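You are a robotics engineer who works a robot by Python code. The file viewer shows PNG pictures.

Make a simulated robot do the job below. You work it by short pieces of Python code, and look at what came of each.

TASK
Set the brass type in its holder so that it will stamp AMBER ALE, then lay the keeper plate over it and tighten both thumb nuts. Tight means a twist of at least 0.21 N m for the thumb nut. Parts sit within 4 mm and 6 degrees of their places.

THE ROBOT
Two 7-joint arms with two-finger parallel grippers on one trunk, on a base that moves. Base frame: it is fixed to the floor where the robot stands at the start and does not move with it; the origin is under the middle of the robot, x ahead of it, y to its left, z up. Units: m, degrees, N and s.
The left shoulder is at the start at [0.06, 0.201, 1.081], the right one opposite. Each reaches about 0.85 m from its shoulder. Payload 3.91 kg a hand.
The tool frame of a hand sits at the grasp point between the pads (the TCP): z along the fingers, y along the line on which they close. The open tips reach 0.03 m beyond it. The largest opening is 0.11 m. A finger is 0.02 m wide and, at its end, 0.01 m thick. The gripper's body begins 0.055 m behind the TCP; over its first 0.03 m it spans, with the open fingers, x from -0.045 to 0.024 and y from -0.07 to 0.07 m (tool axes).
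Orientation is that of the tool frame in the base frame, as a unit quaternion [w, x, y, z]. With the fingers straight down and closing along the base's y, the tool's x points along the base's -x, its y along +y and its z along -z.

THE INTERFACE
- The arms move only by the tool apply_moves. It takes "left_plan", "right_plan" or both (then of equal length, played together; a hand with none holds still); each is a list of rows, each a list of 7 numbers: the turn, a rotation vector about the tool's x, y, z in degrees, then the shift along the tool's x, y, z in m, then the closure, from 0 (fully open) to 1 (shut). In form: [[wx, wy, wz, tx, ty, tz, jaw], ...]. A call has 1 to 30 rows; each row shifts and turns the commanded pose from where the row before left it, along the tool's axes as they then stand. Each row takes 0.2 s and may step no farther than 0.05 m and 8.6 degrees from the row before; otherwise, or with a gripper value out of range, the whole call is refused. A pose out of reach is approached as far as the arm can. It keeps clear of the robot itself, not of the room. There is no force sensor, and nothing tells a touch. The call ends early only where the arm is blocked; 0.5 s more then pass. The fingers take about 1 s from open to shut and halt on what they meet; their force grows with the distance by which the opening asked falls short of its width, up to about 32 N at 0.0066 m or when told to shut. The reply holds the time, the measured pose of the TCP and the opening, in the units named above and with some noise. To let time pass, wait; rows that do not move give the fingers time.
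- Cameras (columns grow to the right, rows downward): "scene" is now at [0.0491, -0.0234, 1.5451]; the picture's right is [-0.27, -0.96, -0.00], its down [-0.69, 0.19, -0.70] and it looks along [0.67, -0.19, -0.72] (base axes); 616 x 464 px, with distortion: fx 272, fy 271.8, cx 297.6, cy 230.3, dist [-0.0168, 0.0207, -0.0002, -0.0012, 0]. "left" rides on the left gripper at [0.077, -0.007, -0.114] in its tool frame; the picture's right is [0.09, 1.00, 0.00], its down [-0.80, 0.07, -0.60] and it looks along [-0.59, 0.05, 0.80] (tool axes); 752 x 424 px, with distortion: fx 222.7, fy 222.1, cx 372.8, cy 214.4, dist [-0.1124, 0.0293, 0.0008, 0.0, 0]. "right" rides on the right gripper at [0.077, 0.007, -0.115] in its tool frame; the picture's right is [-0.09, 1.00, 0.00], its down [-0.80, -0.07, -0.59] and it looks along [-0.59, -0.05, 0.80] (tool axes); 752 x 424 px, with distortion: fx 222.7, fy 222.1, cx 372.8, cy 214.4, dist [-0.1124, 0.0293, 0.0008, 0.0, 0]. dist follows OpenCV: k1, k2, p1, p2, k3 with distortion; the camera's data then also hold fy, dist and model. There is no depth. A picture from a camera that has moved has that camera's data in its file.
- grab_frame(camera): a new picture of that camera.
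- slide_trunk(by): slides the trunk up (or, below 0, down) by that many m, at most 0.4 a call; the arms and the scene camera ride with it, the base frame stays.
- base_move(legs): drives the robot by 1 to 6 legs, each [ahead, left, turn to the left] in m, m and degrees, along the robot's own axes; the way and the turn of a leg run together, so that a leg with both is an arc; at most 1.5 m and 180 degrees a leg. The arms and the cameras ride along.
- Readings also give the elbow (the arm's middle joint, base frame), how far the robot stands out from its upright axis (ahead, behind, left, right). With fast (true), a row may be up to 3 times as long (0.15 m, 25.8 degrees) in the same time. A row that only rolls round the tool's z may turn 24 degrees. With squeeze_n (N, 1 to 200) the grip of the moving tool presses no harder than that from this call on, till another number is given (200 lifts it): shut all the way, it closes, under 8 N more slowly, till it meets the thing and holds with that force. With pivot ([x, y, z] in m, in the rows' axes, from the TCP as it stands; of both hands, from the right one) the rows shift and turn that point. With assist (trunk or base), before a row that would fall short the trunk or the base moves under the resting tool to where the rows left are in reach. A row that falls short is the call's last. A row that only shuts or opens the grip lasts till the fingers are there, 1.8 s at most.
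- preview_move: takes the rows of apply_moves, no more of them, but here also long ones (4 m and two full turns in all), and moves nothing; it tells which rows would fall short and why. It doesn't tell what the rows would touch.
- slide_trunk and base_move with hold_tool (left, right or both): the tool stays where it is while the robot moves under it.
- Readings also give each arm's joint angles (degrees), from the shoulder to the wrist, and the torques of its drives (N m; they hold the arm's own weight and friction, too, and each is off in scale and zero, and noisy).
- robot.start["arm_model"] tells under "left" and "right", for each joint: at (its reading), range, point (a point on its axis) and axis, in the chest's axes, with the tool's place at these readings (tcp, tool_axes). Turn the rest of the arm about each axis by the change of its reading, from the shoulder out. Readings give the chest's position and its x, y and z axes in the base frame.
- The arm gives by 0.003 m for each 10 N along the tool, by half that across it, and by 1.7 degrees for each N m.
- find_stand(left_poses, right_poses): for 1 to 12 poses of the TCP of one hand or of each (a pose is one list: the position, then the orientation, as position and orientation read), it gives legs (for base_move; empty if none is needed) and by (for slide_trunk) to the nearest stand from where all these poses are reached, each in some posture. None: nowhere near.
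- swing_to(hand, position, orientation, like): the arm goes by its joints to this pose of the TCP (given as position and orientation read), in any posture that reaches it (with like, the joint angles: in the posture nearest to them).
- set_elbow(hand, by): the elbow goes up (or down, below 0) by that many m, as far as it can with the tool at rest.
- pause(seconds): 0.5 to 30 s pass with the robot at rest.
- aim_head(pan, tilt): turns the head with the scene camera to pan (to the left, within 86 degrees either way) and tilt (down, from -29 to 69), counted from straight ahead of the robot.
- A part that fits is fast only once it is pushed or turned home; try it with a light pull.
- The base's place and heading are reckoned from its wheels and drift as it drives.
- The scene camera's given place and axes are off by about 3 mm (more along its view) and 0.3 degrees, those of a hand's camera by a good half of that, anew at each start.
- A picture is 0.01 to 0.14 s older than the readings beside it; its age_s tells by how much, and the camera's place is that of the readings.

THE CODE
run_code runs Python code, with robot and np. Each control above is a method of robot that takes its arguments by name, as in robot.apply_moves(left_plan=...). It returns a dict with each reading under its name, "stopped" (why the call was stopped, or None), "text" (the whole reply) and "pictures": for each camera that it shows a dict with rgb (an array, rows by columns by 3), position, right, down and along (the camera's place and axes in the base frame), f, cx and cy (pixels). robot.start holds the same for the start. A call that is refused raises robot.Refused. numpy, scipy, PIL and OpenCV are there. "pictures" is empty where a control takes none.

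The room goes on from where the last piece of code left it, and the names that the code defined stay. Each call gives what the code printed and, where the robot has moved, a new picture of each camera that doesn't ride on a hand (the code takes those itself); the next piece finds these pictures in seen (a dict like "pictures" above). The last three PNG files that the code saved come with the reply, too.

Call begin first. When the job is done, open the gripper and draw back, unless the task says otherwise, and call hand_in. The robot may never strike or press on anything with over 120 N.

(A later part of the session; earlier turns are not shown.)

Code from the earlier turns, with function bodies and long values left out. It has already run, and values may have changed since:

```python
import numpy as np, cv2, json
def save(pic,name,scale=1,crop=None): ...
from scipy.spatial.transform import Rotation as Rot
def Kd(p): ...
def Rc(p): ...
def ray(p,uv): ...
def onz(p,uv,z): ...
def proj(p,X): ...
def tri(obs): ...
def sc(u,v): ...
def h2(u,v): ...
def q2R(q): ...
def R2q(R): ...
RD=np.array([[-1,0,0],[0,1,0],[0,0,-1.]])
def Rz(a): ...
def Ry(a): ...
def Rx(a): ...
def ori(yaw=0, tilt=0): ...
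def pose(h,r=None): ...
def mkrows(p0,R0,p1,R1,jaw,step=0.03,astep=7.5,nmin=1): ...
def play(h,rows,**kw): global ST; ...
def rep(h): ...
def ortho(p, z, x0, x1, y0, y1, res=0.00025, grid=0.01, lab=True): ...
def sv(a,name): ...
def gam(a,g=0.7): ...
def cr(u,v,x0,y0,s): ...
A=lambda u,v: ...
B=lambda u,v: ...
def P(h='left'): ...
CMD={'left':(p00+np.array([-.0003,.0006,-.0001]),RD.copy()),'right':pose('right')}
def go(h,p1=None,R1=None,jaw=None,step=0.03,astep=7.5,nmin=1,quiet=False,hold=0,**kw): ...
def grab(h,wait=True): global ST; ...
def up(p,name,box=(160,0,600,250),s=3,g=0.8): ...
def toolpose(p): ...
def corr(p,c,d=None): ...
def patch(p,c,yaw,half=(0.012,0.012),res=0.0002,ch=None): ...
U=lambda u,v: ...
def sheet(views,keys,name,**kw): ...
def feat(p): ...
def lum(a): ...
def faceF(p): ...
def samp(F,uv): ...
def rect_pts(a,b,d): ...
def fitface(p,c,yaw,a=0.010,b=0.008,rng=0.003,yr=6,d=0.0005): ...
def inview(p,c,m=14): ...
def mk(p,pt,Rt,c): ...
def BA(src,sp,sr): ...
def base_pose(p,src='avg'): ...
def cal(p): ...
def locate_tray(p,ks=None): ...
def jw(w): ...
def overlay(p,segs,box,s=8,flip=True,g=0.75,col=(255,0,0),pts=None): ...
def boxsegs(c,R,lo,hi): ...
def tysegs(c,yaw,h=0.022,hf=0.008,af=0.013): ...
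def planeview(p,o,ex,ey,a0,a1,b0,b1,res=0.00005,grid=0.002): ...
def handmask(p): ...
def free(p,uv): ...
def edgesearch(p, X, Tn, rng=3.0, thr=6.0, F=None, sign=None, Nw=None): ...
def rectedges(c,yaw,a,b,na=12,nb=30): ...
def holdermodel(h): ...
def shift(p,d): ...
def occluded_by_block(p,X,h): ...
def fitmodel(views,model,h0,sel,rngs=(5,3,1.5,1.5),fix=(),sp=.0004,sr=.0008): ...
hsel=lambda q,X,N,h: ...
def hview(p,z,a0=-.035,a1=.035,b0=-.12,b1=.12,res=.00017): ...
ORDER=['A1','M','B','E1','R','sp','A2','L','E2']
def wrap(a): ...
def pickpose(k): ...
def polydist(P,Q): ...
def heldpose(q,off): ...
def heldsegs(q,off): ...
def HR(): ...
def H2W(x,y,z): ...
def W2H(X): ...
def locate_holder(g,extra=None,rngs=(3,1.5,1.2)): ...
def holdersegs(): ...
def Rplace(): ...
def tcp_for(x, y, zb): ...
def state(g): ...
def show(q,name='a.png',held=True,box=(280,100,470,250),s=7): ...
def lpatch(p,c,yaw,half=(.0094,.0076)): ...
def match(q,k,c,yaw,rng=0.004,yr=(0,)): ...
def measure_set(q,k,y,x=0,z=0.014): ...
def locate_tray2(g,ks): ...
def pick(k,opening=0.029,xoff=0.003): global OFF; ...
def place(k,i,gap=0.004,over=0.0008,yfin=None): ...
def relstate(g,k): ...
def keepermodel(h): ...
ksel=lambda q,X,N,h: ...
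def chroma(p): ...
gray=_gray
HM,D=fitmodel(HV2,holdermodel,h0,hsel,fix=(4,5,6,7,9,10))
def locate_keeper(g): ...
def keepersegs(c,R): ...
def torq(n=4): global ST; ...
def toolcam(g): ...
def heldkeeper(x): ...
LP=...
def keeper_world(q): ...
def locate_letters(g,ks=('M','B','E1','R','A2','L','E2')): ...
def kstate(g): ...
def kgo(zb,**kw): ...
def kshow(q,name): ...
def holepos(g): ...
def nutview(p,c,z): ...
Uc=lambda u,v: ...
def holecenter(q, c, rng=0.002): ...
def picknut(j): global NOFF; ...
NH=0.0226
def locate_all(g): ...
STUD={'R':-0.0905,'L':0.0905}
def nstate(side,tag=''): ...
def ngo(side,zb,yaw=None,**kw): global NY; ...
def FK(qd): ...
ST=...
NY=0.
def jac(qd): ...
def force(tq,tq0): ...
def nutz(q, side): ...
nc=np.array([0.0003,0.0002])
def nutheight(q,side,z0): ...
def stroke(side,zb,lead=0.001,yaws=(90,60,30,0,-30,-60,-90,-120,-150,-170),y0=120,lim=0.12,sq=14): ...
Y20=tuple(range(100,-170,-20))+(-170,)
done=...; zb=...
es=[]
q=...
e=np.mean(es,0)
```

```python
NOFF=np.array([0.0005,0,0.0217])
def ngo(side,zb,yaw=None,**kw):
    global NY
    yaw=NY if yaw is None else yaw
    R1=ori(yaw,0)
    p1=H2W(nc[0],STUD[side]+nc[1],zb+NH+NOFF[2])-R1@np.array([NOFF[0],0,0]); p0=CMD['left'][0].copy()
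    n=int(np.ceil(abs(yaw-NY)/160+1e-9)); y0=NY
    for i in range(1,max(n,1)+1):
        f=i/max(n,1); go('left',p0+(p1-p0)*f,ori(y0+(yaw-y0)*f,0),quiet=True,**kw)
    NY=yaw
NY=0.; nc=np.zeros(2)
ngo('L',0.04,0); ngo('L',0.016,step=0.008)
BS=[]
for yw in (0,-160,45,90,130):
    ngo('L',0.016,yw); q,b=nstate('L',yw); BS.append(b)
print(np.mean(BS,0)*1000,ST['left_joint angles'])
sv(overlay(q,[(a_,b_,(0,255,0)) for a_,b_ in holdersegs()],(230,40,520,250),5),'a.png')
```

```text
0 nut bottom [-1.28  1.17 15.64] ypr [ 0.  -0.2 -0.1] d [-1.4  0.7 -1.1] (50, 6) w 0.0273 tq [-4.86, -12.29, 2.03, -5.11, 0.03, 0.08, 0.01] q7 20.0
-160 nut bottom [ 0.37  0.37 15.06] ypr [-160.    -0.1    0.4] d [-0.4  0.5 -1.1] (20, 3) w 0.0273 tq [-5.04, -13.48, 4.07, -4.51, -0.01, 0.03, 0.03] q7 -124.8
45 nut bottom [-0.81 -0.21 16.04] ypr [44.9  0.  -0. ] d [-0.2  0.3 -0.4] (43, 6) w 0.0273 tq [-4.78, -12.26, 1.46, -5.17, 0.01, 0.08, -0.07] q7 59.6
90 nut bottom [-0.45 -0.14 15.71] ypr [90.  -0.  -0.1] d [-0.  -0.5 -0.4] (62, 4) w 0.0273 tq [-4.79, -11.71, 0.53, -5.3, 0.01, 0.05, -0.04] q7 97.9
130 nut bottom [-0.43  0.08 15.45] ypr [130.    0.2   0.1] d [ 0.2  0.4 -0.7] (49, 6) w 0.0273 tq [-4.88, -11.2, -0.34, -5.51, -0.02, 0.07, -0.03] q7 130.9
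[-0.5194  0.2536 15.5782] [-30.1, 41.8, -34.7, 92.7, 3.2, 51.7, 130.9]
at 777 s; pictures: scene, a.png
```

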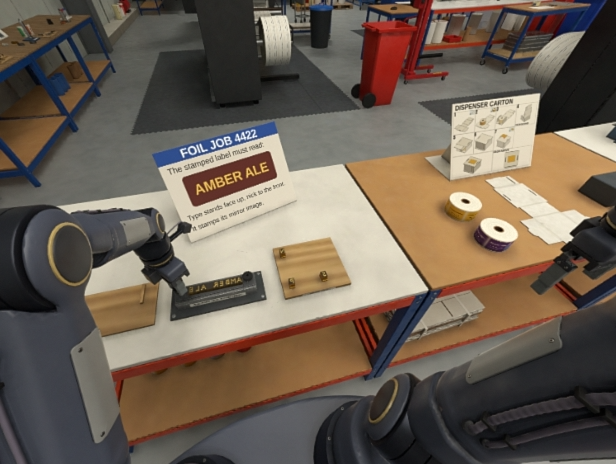

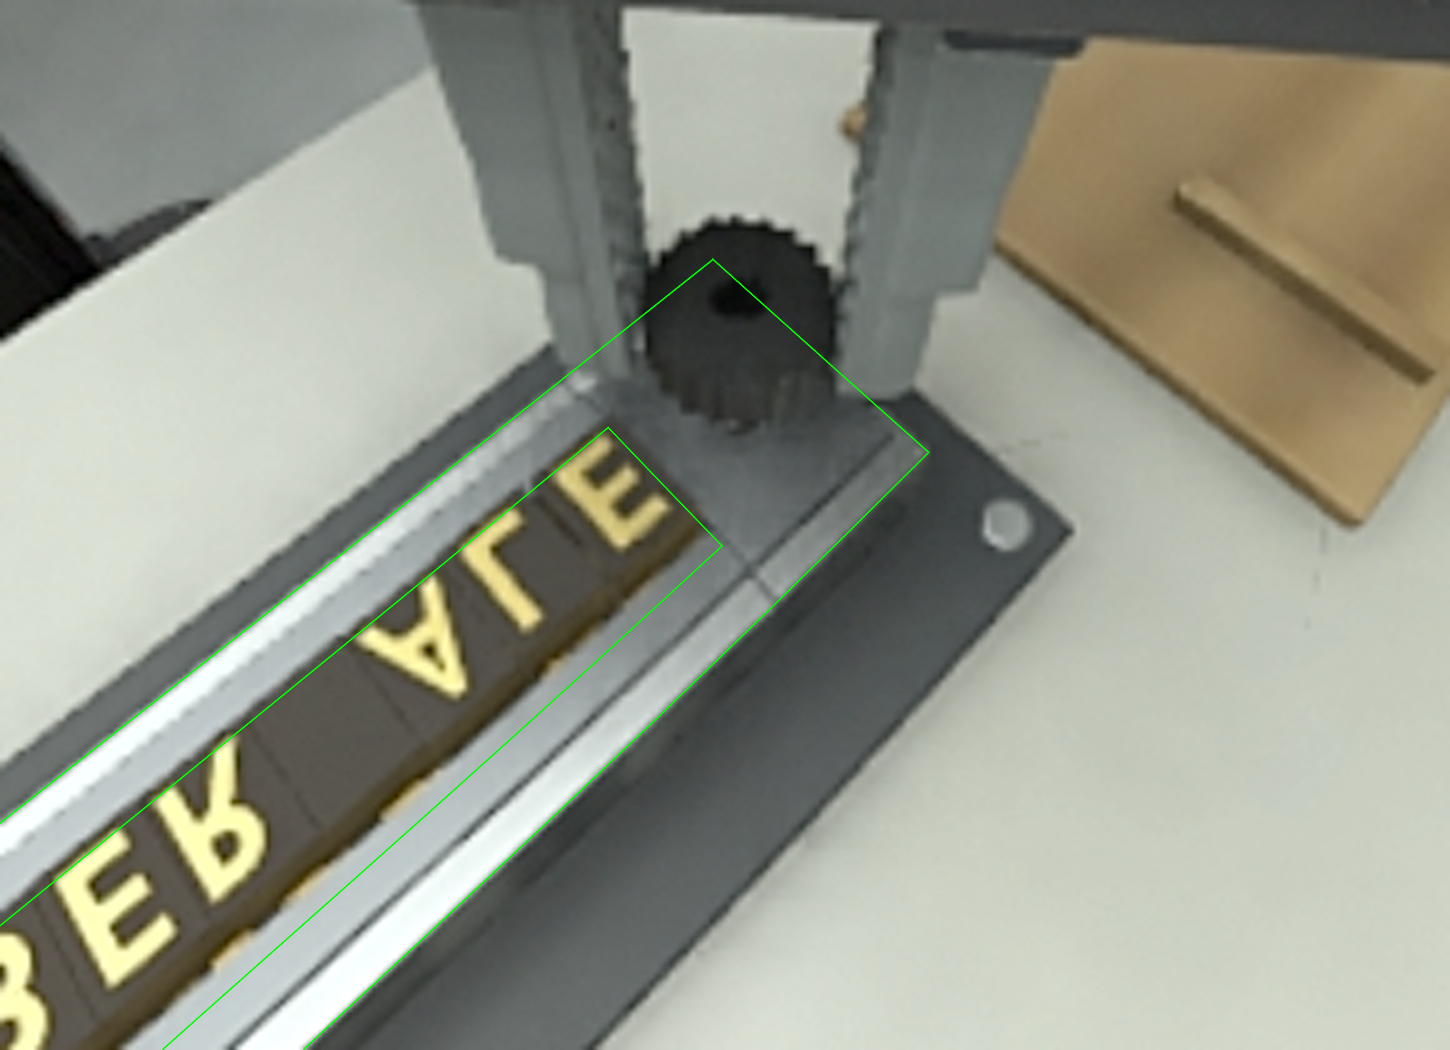

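```python
nc=np.array([0.0005,-0.0001])
ngo('L',0.013); tq0=torq(5)
for zb in (0.0115,0.0105,0.0095,0.0085,0.0075,0.0065):
    ngo('L',zb); tq=torq(3); q,b=nstate('L',zb); F=force(tq,tq0); print('      F',F.round(2))
    if F[2]>3: break
assert b[2]<0.0100
for yw in (90,60,15,-30,-75,-120,-165):
    zb-=0.001*(NY-yw)/360
    ngo('L',zb,yw); q,b=nstate('L','%d %.1f'%(yw,zb*1000))
    if abs(ST['left_joint torques'][6])>0.2: break
z1=b[2]
ngo('L',z1); tqn=torq(4); q,b=nstate('L','neutral')
ngo('L',z1+0.002); tq=torq(4); q,b=nstate('L','pull'); print(force(tq,tqn).round(2))
ngo('L',z1-0.0003); q,b=nstate('L','back')
```

```text
0.0115 nut bottom [ 0.06 -0.08 10.79] ypr [130.    0.3   0.1] d [ 0.5  1.8 -0.4] (50, 5) w 0.0273 tq [-4.91, -11.43, -0.32, -5.39, 0.0, 0.07, -0.04] q7 130.8
      F [ 0.2   0.17  0.24 -0.04  0.04 -0.02]
0.0105 nut bottom [ 0.03 -0.37 10.09] ypr [130.    0.3   0.1] d [ 0.1  0.8 -0.1] (50, 5) w 0.0273 tq [-5.07, -11.24, 0.02, -5.23, 0.15, 0.13, -0.01] q7 130.8
      F [ 0.57  0.67  0.11 -0.01  0.05 -0.02]
0.0095 nut bottom [0.18 0.04 8.52] ypr [130.    0.2   0.1] d [ 0.8  0.5 -0.7] (49, 5) w 0.0273 tq [-4.8, -11.63, -0.42, -5.48, 0.01, -0.05, -0.01] q7 130.7
      F [-0.78  0.08 -0.01  0.02 -0.09 -0.  ]
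0.0085 nut bottom [0.2  0.01 8.58] ypr [130.    0.2   0.1] d [ 0.8  0.4 -0.6] (50, 5) w 0.0273 tq [-5.08, -10.58, 0.54, -4.77, 0.33, 0.03, -0.01] q7 130.7
      F [ 0.39  1.73  1.99 -0.07  0.12 -0.03]
0.0075 nut bottom [ 0.21 -0.    8.57] ypr [130.    0.2   0.1] d [ 0.8  0.4 -0.6] (49, 5) w 0.0273 tq [-4.94, -9.78, 0.61, -4.34, 0.35, -0.19, -0.05] q7 130.7
      F [-1.16  2.29  4.62  0.01 -0.13  0.01]
90 7.4 nut bottom [ 0.11 -0.08  8.66] ypr [90.  -0.2 -0.2] d [-0.1 -0.3 -0.7] (61, 4) w 0.0273 tq [-4.9, -10.01, 1.05, -4.4, 0.32, -0.07, 0.0] q7 97.7
60 7.3 nut bottom [-0.1  -0.17  8.31] ypr [59.9 -0.1 -0.2] d [-0.8  0.2 -0.8] (49, 4) w 0.0274 tq [-5.21, -11.11, 1.66, -4.44, 0.31, -0.03, -0.02] q7 72.1
15 7.2 nut bottom [-0.28  0.16  7.95] ypr [15.  -0.2  0.1] d [-0.4  0.4 -0.8] (50, 7) w 0.027 tq [-5.17, -10.54, 2.14, -4.33, 0.2, -0.23, -0.03] q7 33.4
-30 7.1 nut bottom [0.07 0.31 7.58] ypr [-30.1  -0.2  -0.1] d [-0.  -0.3 -0.9] (15, 0) w 0.027 tq [-5.19, -11.54, 2.67, -4.48, 0.15, 0.11, 0.07] q7 -5.9
-75 6.9 nut bottom [0.08 0.   7.99] ypr [-74.9  -0.1  -0.2] d [ 0.1 -0.  -1. ] (25, 0) w 0.027 tq [-5.21, -11.78, 3.35, -4.53, 0.15, -0.02, 0.07] q7 -46.2
-120 6.8 nut bottom [0.2  0.39 7.24] ypr [-120.2   -0.     0.2] d [-0.5  0.  -0.8] (27, 0) w 0.0273 tq [-5.05, -12.16, 3.83, -3.87, 0.18, 0.05, 0.0] q7 -87.1
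-165 6.7 nut bottom [0.07 0.09 6.9 ] ypr [-164.9   -0.1    0. ] d [-0.3  0.2 -0.9] (24, 3) w 0.0273 tq [-5.17, -12.51, 4.3, -3.64, 0.21, -0.12, 0.04] q7 -127.7
neutral nut bottom [0.06 0.09 6.85] ypr [-164.8   -0.1    0. ] d [-0.3  0.2 -0.9] (24, 3) w 0.0273 tq [-5.12, -12.42, 4.42, -3.69, 0.19, -0.11, 0.01] q7 -127.6
pull nut bottom [0.04 0.04 6.85] ypr [-164.8   -0.1    0.1] d [-0.3  0.2 -0.9] (24, 3) w 0.0273 tq [-5.91, -14.82, 5.51, -5.11, 0.09, -0.03, 0.02] q7 -127.6
[-0.38 -0.31 -5.99 -0.08 -0.13 -0.  ]
back nut bottom [0.02 0.12 6.85] ypr [-164.8    0.     0. ] d [-0.3  0.2 -0.9] (24, 3) w 0.0273 tq [-5.27, -12.41, 3.97, -3.32, 0.34, 0.64, 0.07] q7 -127.5
at 807 s; pictures: scene
```

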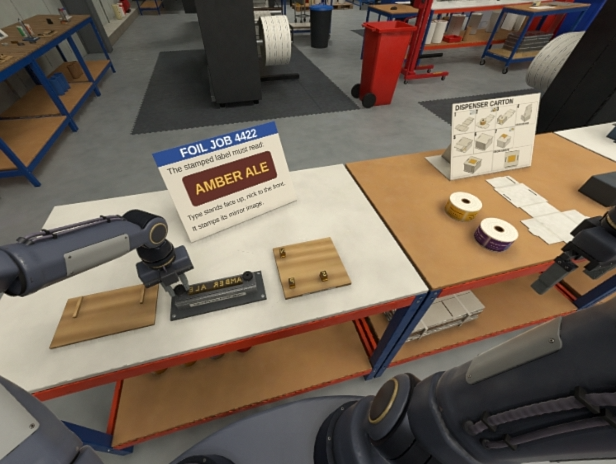

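```python
NOFF=np.array([0,0,0.0222]); nc=np.zeros(2)
def resync(side,zb,yaws):
    es=[]
    for yw in yaws:
        ngo(side,zb,yw,astep=8.5); q=locate_all(grab('left')); pt,Rt=q['tool']
        es.append(np.r_[(pt-CMD['left'][0])*1000,Rot.from_matrix(Rt@CMD['left'][1].T).as_rotvec(degrees=True)])
    e=np.mean(es,0); print('resync',e.round(2))
    CMD['left']=(CMD['left'][0]+e[:3]/1000,Rot.from_rotvec(e[3:],degrees=True).as_matrix()@CMD['left'][1])
def stroke(side,zb,lead=0.001,y0=125,y1=-165,dy=20,lim=0.12,sq=14):
    go('left',jaw=jw(0.037),quiet=True)
    resync(side,zb,(0,60,90) if side=='L' else (-120,-60,0))
    ngo(side,zb,y0,astep=8.5)
    go('left',jaw=1.0,squeeze_n=sq,quiet=True)
    log=[]; hit=False
    for yw in list(range(y0-dy,y1,-dy))+[y1]:
        zb-=lead*(NY-yw)/360
        ngo(side,zb-0.0003,yw); t7=ST['left_joint torques'][6]; log.append((yw,round(float(t7),2))); hit=t7<-lim
        if hit or yw==y1 or (abs(yw-85)<dy/2):
            q,b=nstate(side,'%d %.1f'%(yw,zb*1000)); nutheight(q,side,zb)
        if hit: break
    print(log)
    return zb,hit
zb=0.0072
for n in range(5):
    zb,done=stroke('L',max(zb,0.0042),dy=40 if n<2 else 20)
    if done: break
print(n,zb,done,NY)
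```

```text
resync [-1.22 -0.82  1.14 -0.   -0.03 -0.03]
85 7.1 nut bottom [ 0.02 -0.53  7.31] ypr [84.9  0.2  0.1] d [ 0.   0.6 -0.5] (59, 4) w 0.027 tq [-4.01, -11.16, -0.37, -5.62, -0.25, -0.22, 0.03] q7 93.2
   nut bottom by bore 7.25 side miss [-0.8  -0.01] 6
-165 6.4 nut bottom [0.42 0.13 6.06] ypr [-165.4   -0.3    0.3] d [ 0.8  0.3 -1.5] (26, 3) w 0.027 tq [-4.28, -14.52, 3.79, -5.39, -0.66, 0.24, -0.03] q7 -128.5
   nut bottom by bore 7.03 side miss [ 0.06 -0.17] 17
[(85, -0.05), (45, -0.03), (5, -0.05), (-35, -0.02), (-75, -0.02), (-115, -0.05), (-155, 0.0), (-165, -0.06)]
resync [ 0.12 -0.04  0.33 -0.01  0.11 -0.09]
85 6.3 nut bottom [ 0.04 -0.39  6.08] ypr [84.7  0.2  0.1] d [-0.5 -0.4 -0.3] (59, 4) w 0.0273 tq [-3.68, -11.33, -0.26, -5.74, -0.36, -0.17, -0.06] q7 93.4
   nut bottom by bore 6.79 side miss [-1.2  -0.02] 6
-165 5.6 nut bottom [0.09 0.18 4.66] ypr [-165.3   -0.1    0.4] d [ 0.6  0.5 -1.7] (25, 3) w 0.0273 tq [-4.3, -14.42, 3.41, -5.45, -0.72, 0.37, 0.01] q7 -128.0
   nut bottom by bore 6.22 side miss [-0.05  0.12] 18
[(85, -0.02), (45, -0.03), (5, -0.05), (-35, -0.01), (-75, -0.08), (-115, -0.05), (-155, -0.01), (-165, -0.04)]
resync [ 0.15  0.03 -0.19  0.05  0.01 -0.21]
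85 5.5 nut bottom [-0.07 -0.95  5.59] ypr [84.9  0.2 -0.1] d [-0.9  0.1 -0.3] (59, 4) w 0.0273 tq [-3.79, -11.72, -0.44, -5.71, -0.4, -0.31, -0.06] q7 93.7
   nut bottom by bore 7.74 side miss [ 1.15 -0.01] 5
-165 4.8 nut bottom [0.51 0.15 4.33] ypr [-165.1   -0.1    0.2] d [ 0.4  0.3 -1.1] (22, 3) w 0.0273 tq [-4.57, -14.04, 3.68, -5.32, -0.59, 0.35, 0.02] q7 -127.8
   nut bottom by bore 5.37 side miss [ 0.03 -0.08] 18
[(105, -0.05), (85, -0.04), (65, -0.06), (45, -0.06), (25, -0.03), (5, -0.04), (-15, -0.03), (-35, -0.04), (-55, -0.07), (-75, 0.02), (-95, -0.06), (-115, -0.02), (-135, -0.03), (-155, -0.05), (-165, -0.05)]
resync [ 0.31 -0.13  0.33 -0.04 -0.08 -0.15]
85 4.7 nut bottom [-0.06 -0.73  4.61] ypr [85.   0.4 -0. ] d [-0.2 -0.4 -0.3] (59, 4) w 0.027 tq [-4.48, -12.92, -0.15, -6.14, -0.36, -0.25, 0.04] q7 94.3
   nut bottom by bore 4.84 side miss [-1.3  -0.03] 5
-155 4.0 nut bottom [ 0.71 -0.15  3.58] ypr [-155.     0.2    0.4] d [ 0.1  0.5 -1. ] (4, 0) w 0.0271 tq [-4.16, -13.85, 3.59, -3.63, -0.13, 0.77, -0.15] q7 -118.4
   nut bottom by bore 5.04 side miss [ 0.24 -0.39] 22
[(105, -0.02), (85, -0.05), (65, -0.02), (45, -0.02), (25, -0.03), (5, -0.01), (-15, -0.02), (-35, 0.01), (-55, -0.02), (-75, -0.04), (-95, -0.08), (-115, 0.0), (-135, -0.09), (-155, -0.13)]
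3 0.0040055555555555625 True -155
at 912 s; pictures: scene
```

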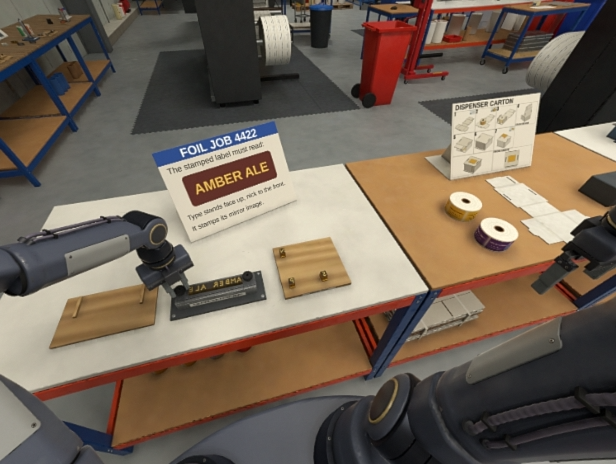

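```python
def tighten(side,y0,target,maxturn=100,dy=4,zb=0.0045,sq=32,sync=True):
    go('left',jaw=jw(0.037),quiet=True)
    if sync: resync(side,zb,(0,60,90) if side=='L' else (-120,-90,-60))
    ngo(side,zb,y0+8,astep=8.5); ngo(side,zb,y0)
    t0=torq(5)[6]; print('free',round(t0,3))
    go('left',jaw=1.0,squeeze_n=sq,quiet=True)
    g0=grab('left'); print('closed',round(torq(3)[6]-t0,3),g0['w']); G=[g0]
    yw=y0
    while y0-yw<maxturn:
        yw-=dy; ngo(side,zb,yw); a=ST['left_joint torques'][6]-t0; b=torq(2)[6]-t0
        ym=Rot.from_matrix(pose('left')[1]@RD.T).as_euler('ZYX',degrees=True)[0]
        print(yw,'meas %.1f'%ym,'twist %.2f then %.2f'%(a,b),'w',ST['left_gripper_width'])
        if b<-target: break
    G.append(grab('left'))
    sv(np.hstack([overlay(cal(g),[],(335,160,415,230),8,g=.5) for g in G]),'a.png')
    return yw
tighten('L',110,0.25,maxturn=60)
```

```text
resync [-0.18 -0.01  0.03 -0.09 -0.08 -0.04]
free 0.0
closed -0.01 0.0266
106 meas 106.3 twist -0.19 then -0.11 w 0.0266
102 meas 102.2 twist -0.19 then -0.14 w 0.0266
98 meas 98.2 twist -0.21 then -0.16 w 0.0266
94 meas 94.2 twist -0.25 then -0.21 w 0.0266
90 meas 90.2 twist -0.20 then -0.20 w 0.0266
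86 meas 86.4 twist -0.25 then -0.26 w 0.0266
at 935 s; pictures: scene, a.png
```

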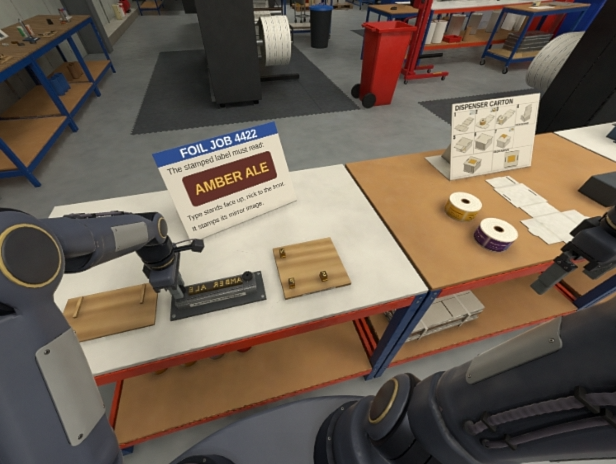

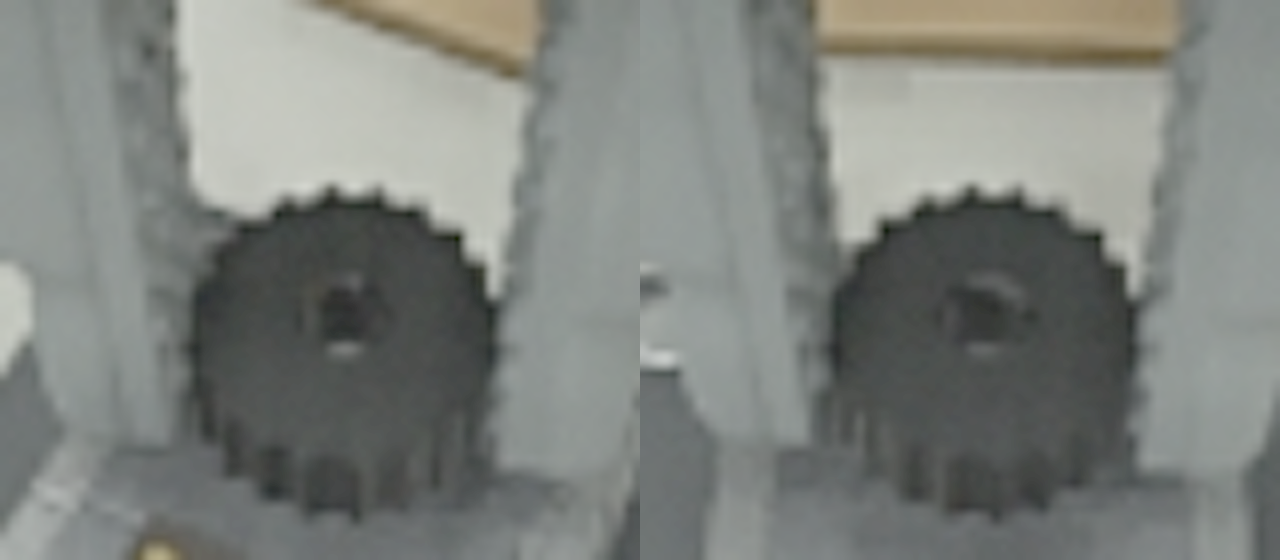

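```python
go('left',jaw=jw(0.04),quiet=True)
ngo('L',0.03,step=0.006)
ngo('R',0.03,-60)
ngo('R',0.0055,-60,step=0.006)
tighten('R',-60,0.36,maxturn=90,zb=0.005)
```

```text
resync [ 0.71 -0.8  -0.16 -0.03 -0.04 -0.04]
free 0.0
closed -0.017 0.0266
-64 meas -63.8 twist -0.27 then -0.20 w 0.0266
-68 meas -67.4 twist -0.27 then -0.18 w 0.0266
-72 meas -71.8 twist -0.28 then -0.20 w 0.0266
-76 meas -75.6 twist -0.27 then -0.24 w 0.0266
-80 meas -79.4 twist -0.25 then -0.13 w 0.0266
-84 meas -83.7 twist -0.19 then -0.20 w 0.0266
-88 meas -87.6 twist -0.31 then -0.18 w 0.0266
-92 meas -91.9 twist -0.29 then -0.23 w 0.0266
-96 meas -95.7 twist -0.35 then -0.23 w 0.0266
-100 meas -99.5 twist -0.32 then -0.23 w 0.0266
-104 meas -103.6 twist -0.35 then -0.20 w 0.0266
-108 meas -107.5 twist -0.37 then -0.24 w 0.0266
-112 meas -111.4 twist -0.33 then -0.17 w 0.0266
-116 meas -115.8 twist -0.37 then -0.26 w 0.0266
-120 meas -119.7 twist -0.32 then -0.25 w 0.0266
-124 meas -123.8 twist -0.38 then -0.27 w 0.0266
-128 meas -127.8 twist -0.38 then -0.28 w 0.0266
-132 meas -131.6 twist -0.38 then -0.27 w 0.0266
-136 meas -135.5 twist -0.39 then -0.26 w 0.0267
-140 meas -139.5 twist -0.43 then -0.27 w 0.0267
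-144 meas -143.7 twist -0.42 then -0.27 w 0.0267
-148 meas -147.7 twist -0.40 then -0.32 w 0.0267
-152 meas -151.5 twist -0.44 then -0.28 w 0.0267
at 983 s; pictures: scene, a.png
```

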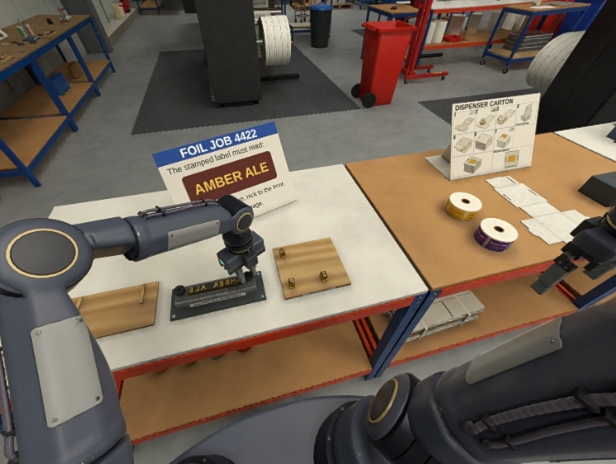

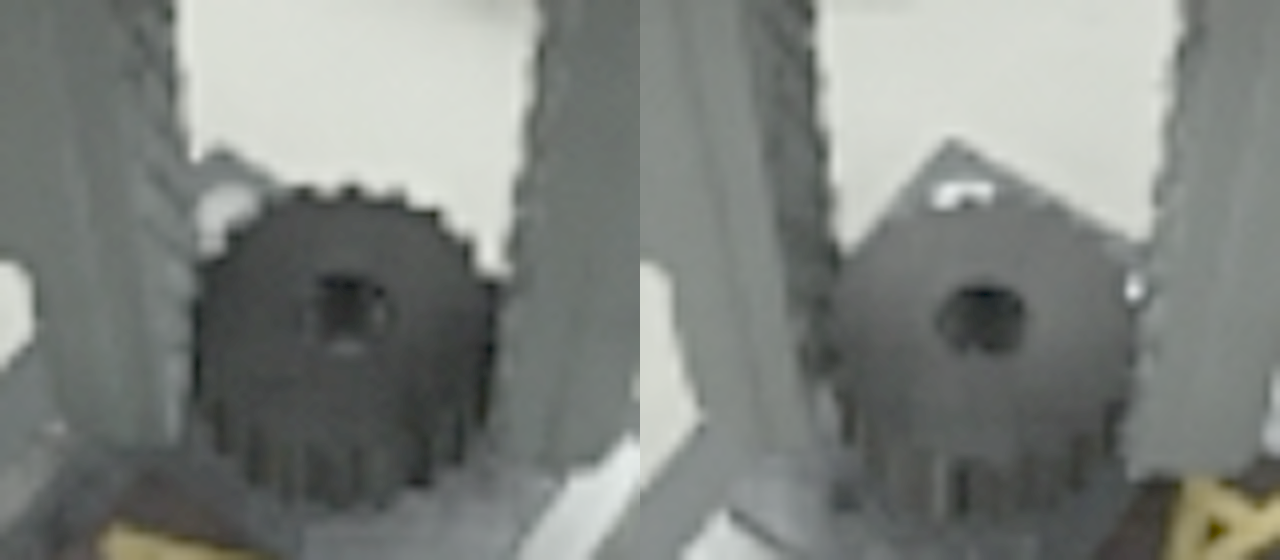

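```python
go('left',jaw=jw(0.04),quiet=True)
ngo('R',0.03,step=0.006)
ngo('L',0.03,0)
ngo('L',0.0055,0,step=0.006)
def tighten2(side,y0,target,maxturn=120,dy=5,zb=0.005,sq=32):
    resync(side,zb,(0,60,90) if side=='L' else (-120,-90,-60))
    fr=[]
    ngo(side,zb,y0+15,astep=8.5)
    for k in (10,5,0): ngo(side,zb,y0+k); fr.append(ST['left_joint torques'][6])
    t0=np.mean(fr); print('free turning',fr)
    go('left',jaw=1.0,squeeze_n=sq,quiet=True)
    G=[grab('left')]; yw=y0; hist=[]
    while y0-yw<maxturn:
        yw-=dy; ngo(side,zb,yw); a=ST['left_joint torques'][6]-t0; b=torq(2)[6]-t0; hist.append(a)
        print(yw,'twist %.2f then %.2f'%(a,b),'w',ST['left_gripper_width'])
        if len(hist)>=3 and np.mean(hist[-3:])<-target: break
    G.append(grab('left'))
    sv(np.hstack([overlay(cal(g),[],(335,160,415,230),8,g=.5) for g in G]),'a.png')
tighten2('L',125,0.39)
```

```text
resync [-1.14  0.75 -0.07  0.13  0.15  0.17]
free turning [-0.04, -0.01, -0.03]
120 twist -0.25 then -0.08 w 0.0264
115 twist -0.24 then -0.18 w 0.0264
110 twist -0.24 then -0.18 w 0.0264
105 twist -0.29 then -0.22 w 0.0264
100 twist -0.27 then -0.22 w 0.0264
95 twist -0.28 then -0.22 w 0.0269
90 twist -0.26 then -0.20 w 0.0269
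85 twist -0.32 then -0.24 w 0.0269
80 twist -0.34 then -0.21 w 0.0269
75 twist -0.37 then -0.23 w 0.0266
70 twist -0.36 then -0.25 w 0.0267
65 twist -0.34 then -0.25 w 0.0267
60 twist -0.39 then -0.26 w 0.0267
55 twist -0.43 then -0.28 w 0.0267
50 twist -0.39 then -0.22 w 0.0267
at 1018 s; pictures: scene, a.png
```

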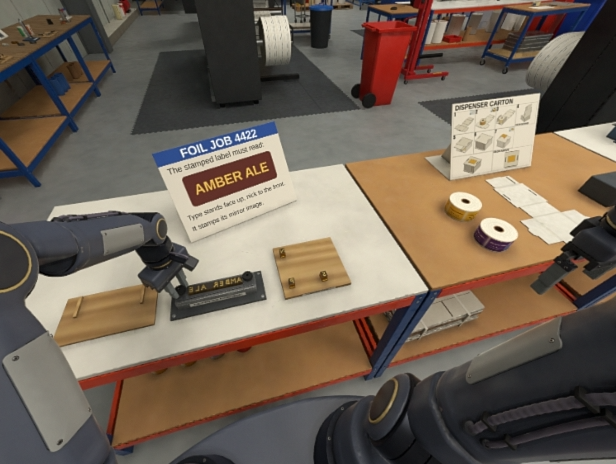

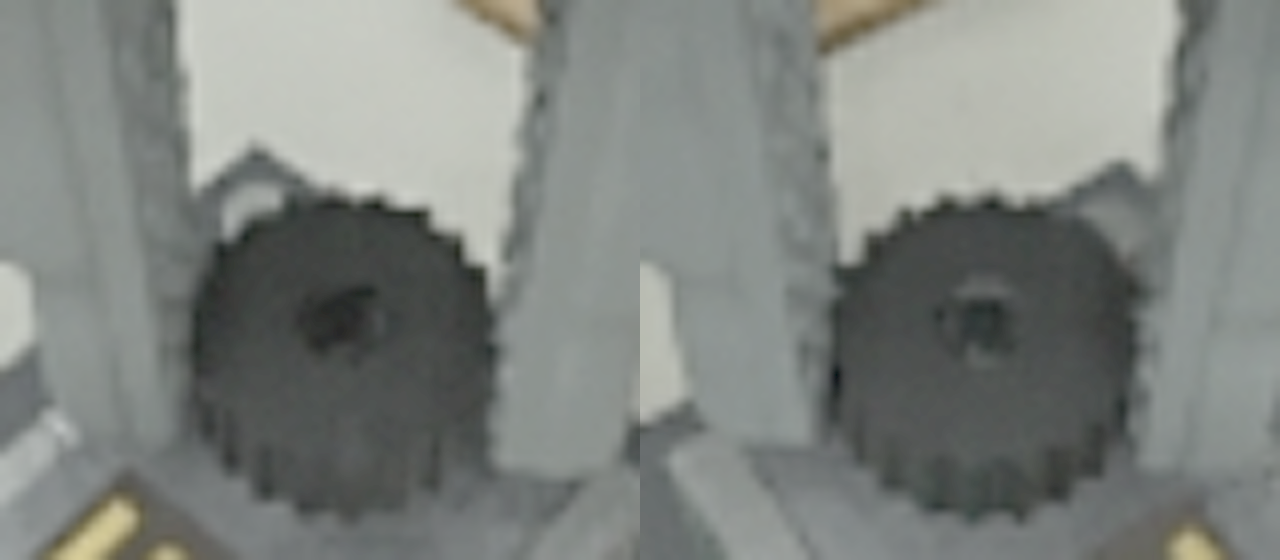

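```python
t0=-0.027
for i in range(6):
    ngo('L',0.005,NY-4,astep=0.5); a=ST['left_joint torques'][6]-t0; b=torq(3)[6]-t0
    print(NY,'meas %.1f'%Rot.from_matrix(pose('left')[1]@RD.T).as_euler('ZYX',degrees=True)[0],'twist %.2f then %.2f'%(a,b),ST['left_gripper_width'])
```

```text
46 meas 45.9 twist -0.30 then -0.22 0.0267
42 meas 42.2 twist -0.30 then -0.24 0.0267
38 meas 38.1 twist -0.28 then -0.19 0.0267
34 meas 34.2 twist -0.29 then -0.13 0.0267
30 meas 30.3 twist -0.34 then -0.22 0.0267
26 meas 26.2 twist -0.21 then -0.14 0.0265
at 1034 s; pictures: scene
```

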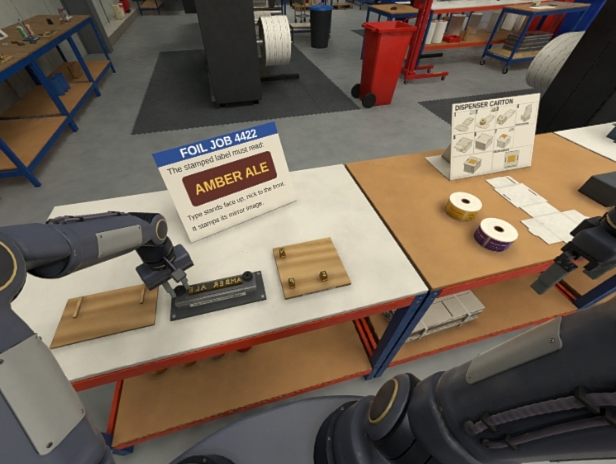

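```python
def teeth(g):
    q=cal(g); pt,Rt=q['tool']; best=None
    G=gray(q); a=np.radians(np.arange(-50,50.1,0.5))
    # far rim of the nut, angle in the tool's frame, counted like yaw (counter-clockwise from above)
    c0=pt+Rt@np.array([0,0,0.0225]); M=Rt@RD.T
    rr=np.arange(0.0105,0.0175,0.0001)
    X=c0+(rr[:,None,None]*np.stack([np.cos(a),np.sin(a),0*a],1)[None])@M.T
    im=samp(G,proj(q,X.reshape(-1,3))).reshape(len(rr),-1)
    return im
def tshow(ims,name): sv(cv2.resize(np.clip(np.vstack([i[::-1] for i in ims]),0,255).astype(np.uint8),None,fx=5,fy=2,interpolation=cv2.INTER_CUBIC),name)
go('left',jaw=jw(0.037),quiet=True)
ngo('L',0.005,122); ngo('L',0.005,115)
t0=torq(5)[6]; print(t0)
go('left',jaw=1.0,squeeze_n=32,quiet=True)
ims=[teeth(grab('left'))]
for d,st in ((4,0.5),(4,0.5),(5,7.5),(5,7.5),(5,7.5)):
    ngo('L',0.005,NY-d,astep=st); a=ST['left_joint torques'][6]-t0; b=torq(2)[6]-t0
    ims.append(teeth(grab('left'))); print(NY,st,'twist %.2f then %.2f'%(a,b),ST['left_gripper_width'])
tshow(ims,'a.png')
```

```text
-0.006
111 0.5 twist -0.33 then -0.21 0.0269
107 0.5 twist -0.34 then -0.28 0.0269
102 7.5 twist -0.44 then -0.28 0.0266
97 7.5 twist -0.35 then -0.25 0.0266
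92 7.5 twist -0.31 then -0.22 0.0266
at 1052 s; pictures: scene, a.png
```

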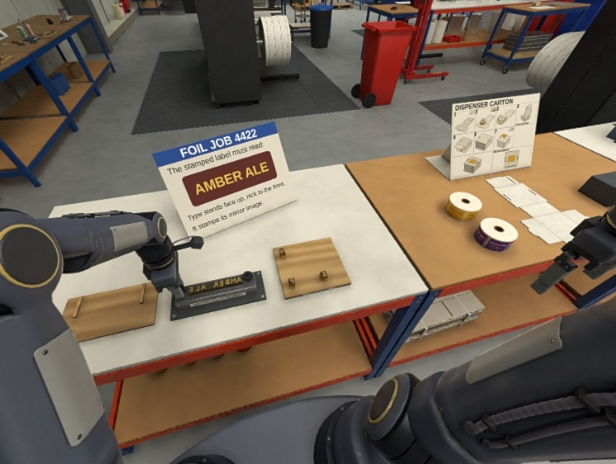

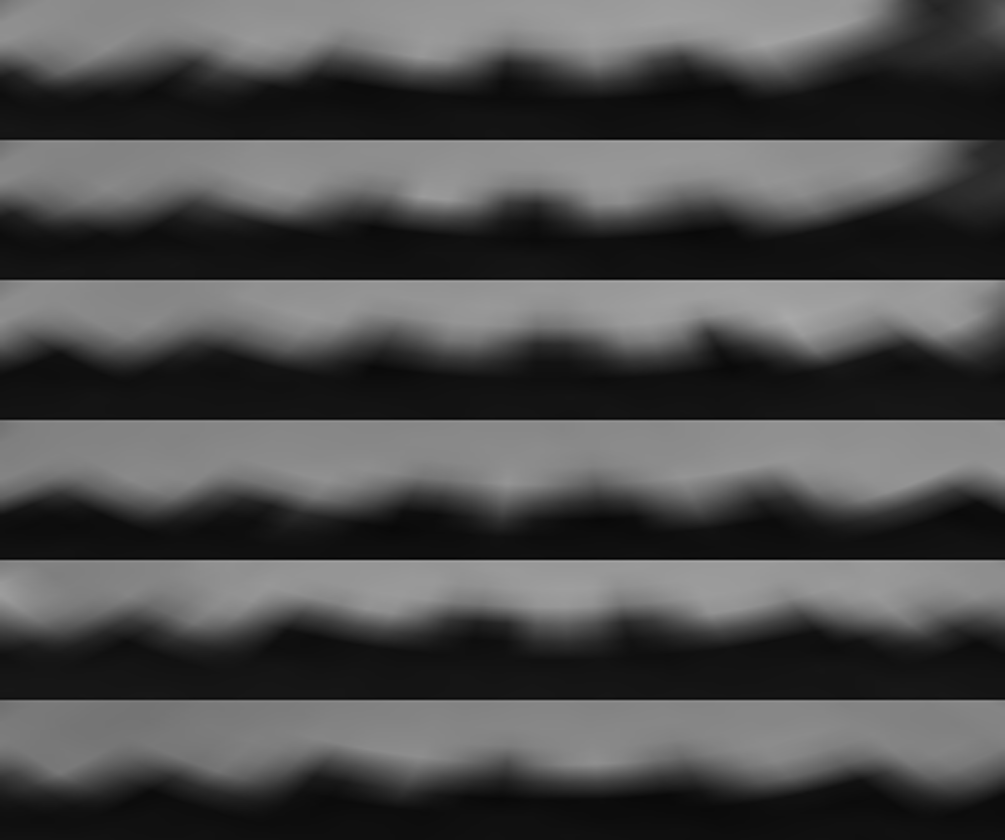

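```python
go('left',jaw=jw(0.04),quiet=True)
ngo('L',0.03,step=0.006)
ngo('R',0.03,-60)
ngo('R',0.006,-60,step=0.006)
resync('R',0.0055,(-120,-90,-60))
ngo('R',0.005,-68); ngo('R',0.005,-75)
t0=torq(5)[6]; print(t0)
go('left',jaw=1.0,squeeze_n=32,quiet=True)
ims=[teeth(grab('left'))]
for d,st in ((4,0.5),(4,0.5),(5,7.5),(5,7.5),(5,7.5)):
    ngo('R',0.005,NY-d,astep=st); a=ST['left_joint torques'][6]-t0; b=torq(2)[6]-t0
    ims.append(teeth(grab('left'))); print(NY,st,'twist %.2f then %.2f'%(a,b),ST['left_gripper_width'])
tshow(ims,'a.png')
```

```text
resync [-0.04 -1.05  0.04 -0.1  -0.1  -0.25]
0.006
-79 0.5 twist -0.36 then -0.25 0.0266
-83 0.5 twist -0.37 then -0.29 0.0264
-88 7.5 twist -0.31 then -0.29 0.0269
-93 7.5 twist -0.40 then -0.31 0.0267
-98 7.5 twist -0.41 then -0.27 0.0267
at 1081 s; pictures: scene, a.png
```

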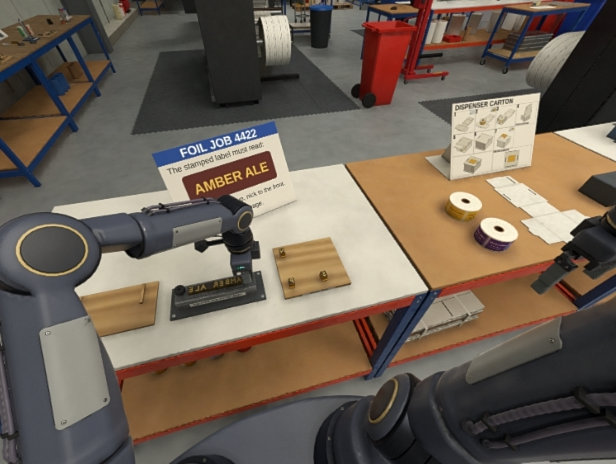

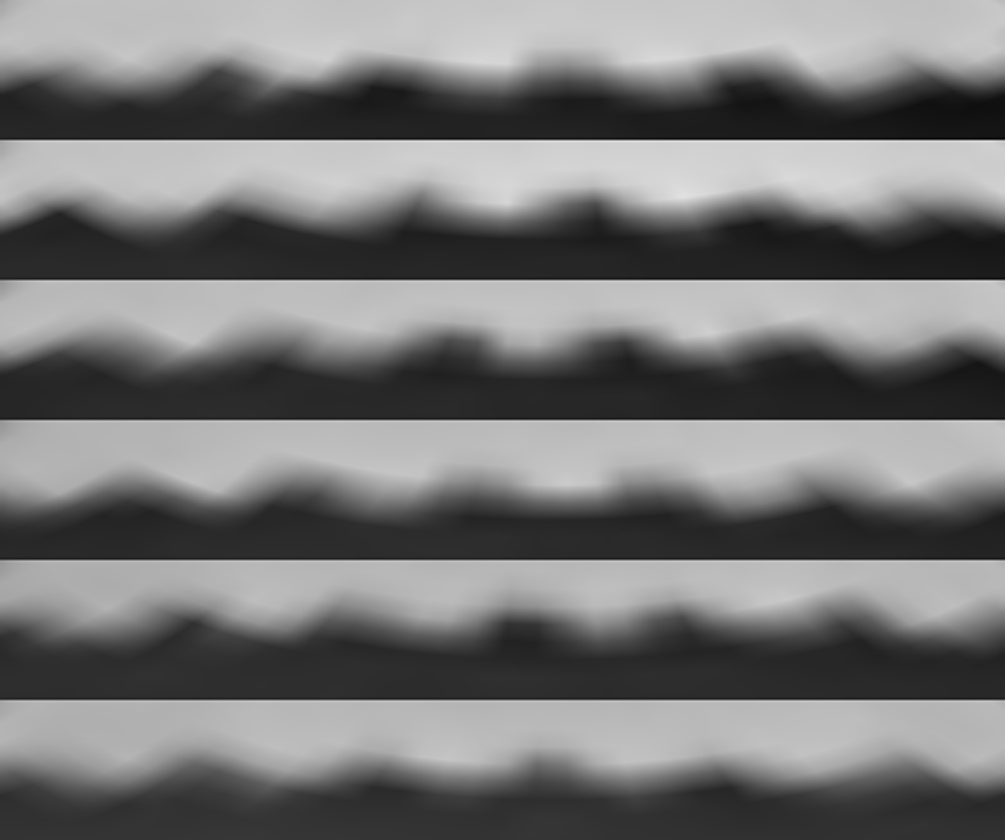

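```python
go('left',jaw=jw(0.045),quiet=True)
ngo('R',0.04,step=0.006)
go('left',H2W(0.07,0,0.085),ori(0,0),jaw=0,quiet=True)
q=locate_all(grab('left'))
for j,k in enumerate(ORDER):
    if k!='sp': measure_set(q,k,LP[k][1]/1000)
a=hview(q,HM[3]+0.014,-.03,.03); sv(np.vstack([a,a[:,::-1]]),'a.png')
go('left',H2W(-0.03,0,0.085),ori(0,0),quiet=True)
go('left',H2W(-0.03,0,0.065),ori(0,-35),quiet=True)
g=grab('left'); up(g,'b.png',(215,60,535,240),4,0.65)
go('left',H2W(-0.03,0,0.12),ori(0,0),quiet=True)
go('left',[0.60,-0.50,1.0],ori(0,0),quiet=True)
sv(ortho(cal(grab('left')),0.8961,0.55,0.76,-0.65,-0.42,0.0003),'c.png')
go('left',[0.55,-0.35,1.10],ori(0,0),quiet=True)
go('left',[0.45,-0.02,1.18],ori(0,0))
```

```text
A1 at [  0.3 -65.9  14. ] yaw 0.0 score 0.99
   M at [ -0.1 -49.6  14. ] yaw 0.0 score 0.99
   B at [ -0.  -33.8  14. ] yaw 0.0 score 0.99
   E1 at [ -0.4 -17.   14. ] yaw 0.0 score 0.99
   R at [-0.   -1.15 14.  ] yaw 0.0 score 0.99
   A2 at [ 0.  31.2 14. ] yaw 0.0 score 0.98
   L at [-0.3 47.3 14. ] yaw 0.0 score 0.98
   E2 at [ 0.   64.45 14.  ] yaw 0.0 score 0.98
left p [ 0.4499 -0.0191  1.1805] ypr [ 0.2  0.1 -0.2] w 0.1099 q [-6.5, -5.9, -9.3, 96.9, -20.8, 88.1, -1.7] t 1099.9
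    err mm [-0.1  0.9  0.5] deg 0.34
at 1100 s; pictures: scene, a.png, b.png, c.png
```

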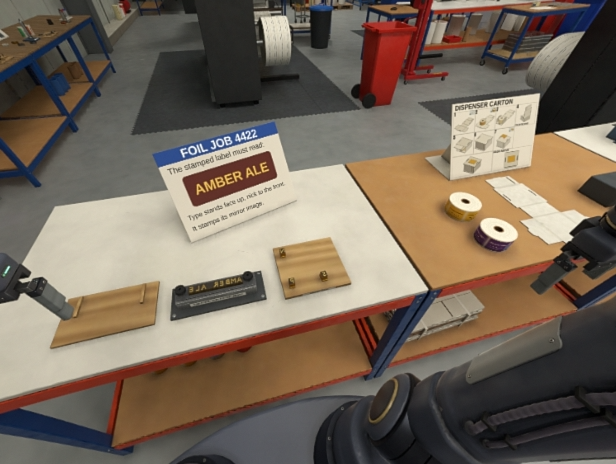

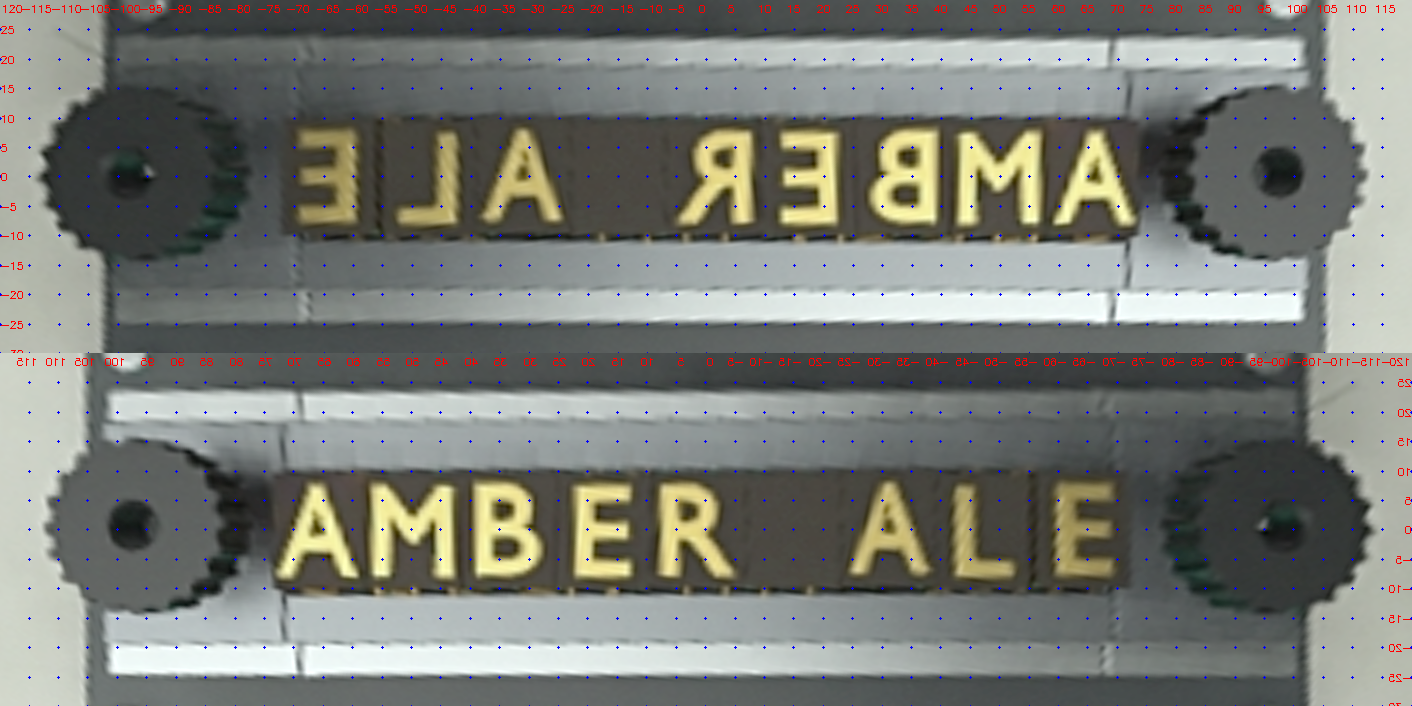

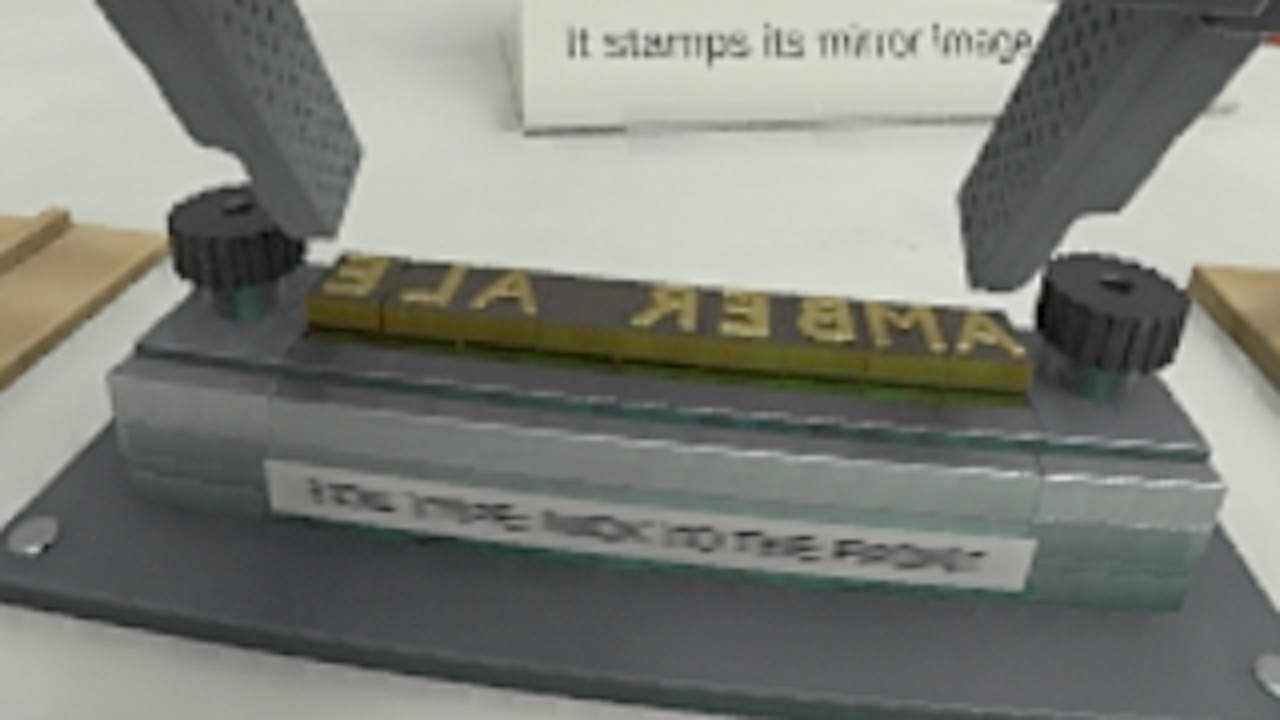

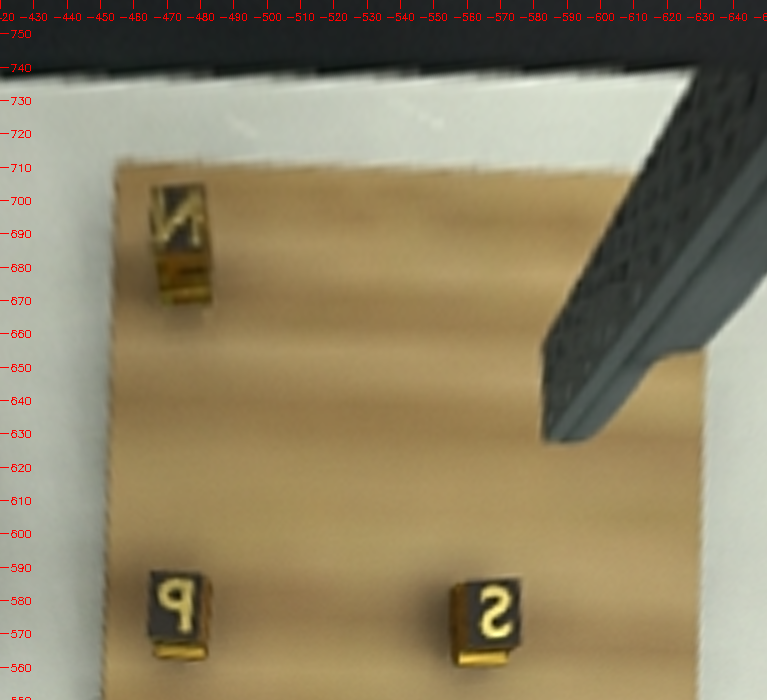

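Request:
hand_in()

```text
Handed in.
```

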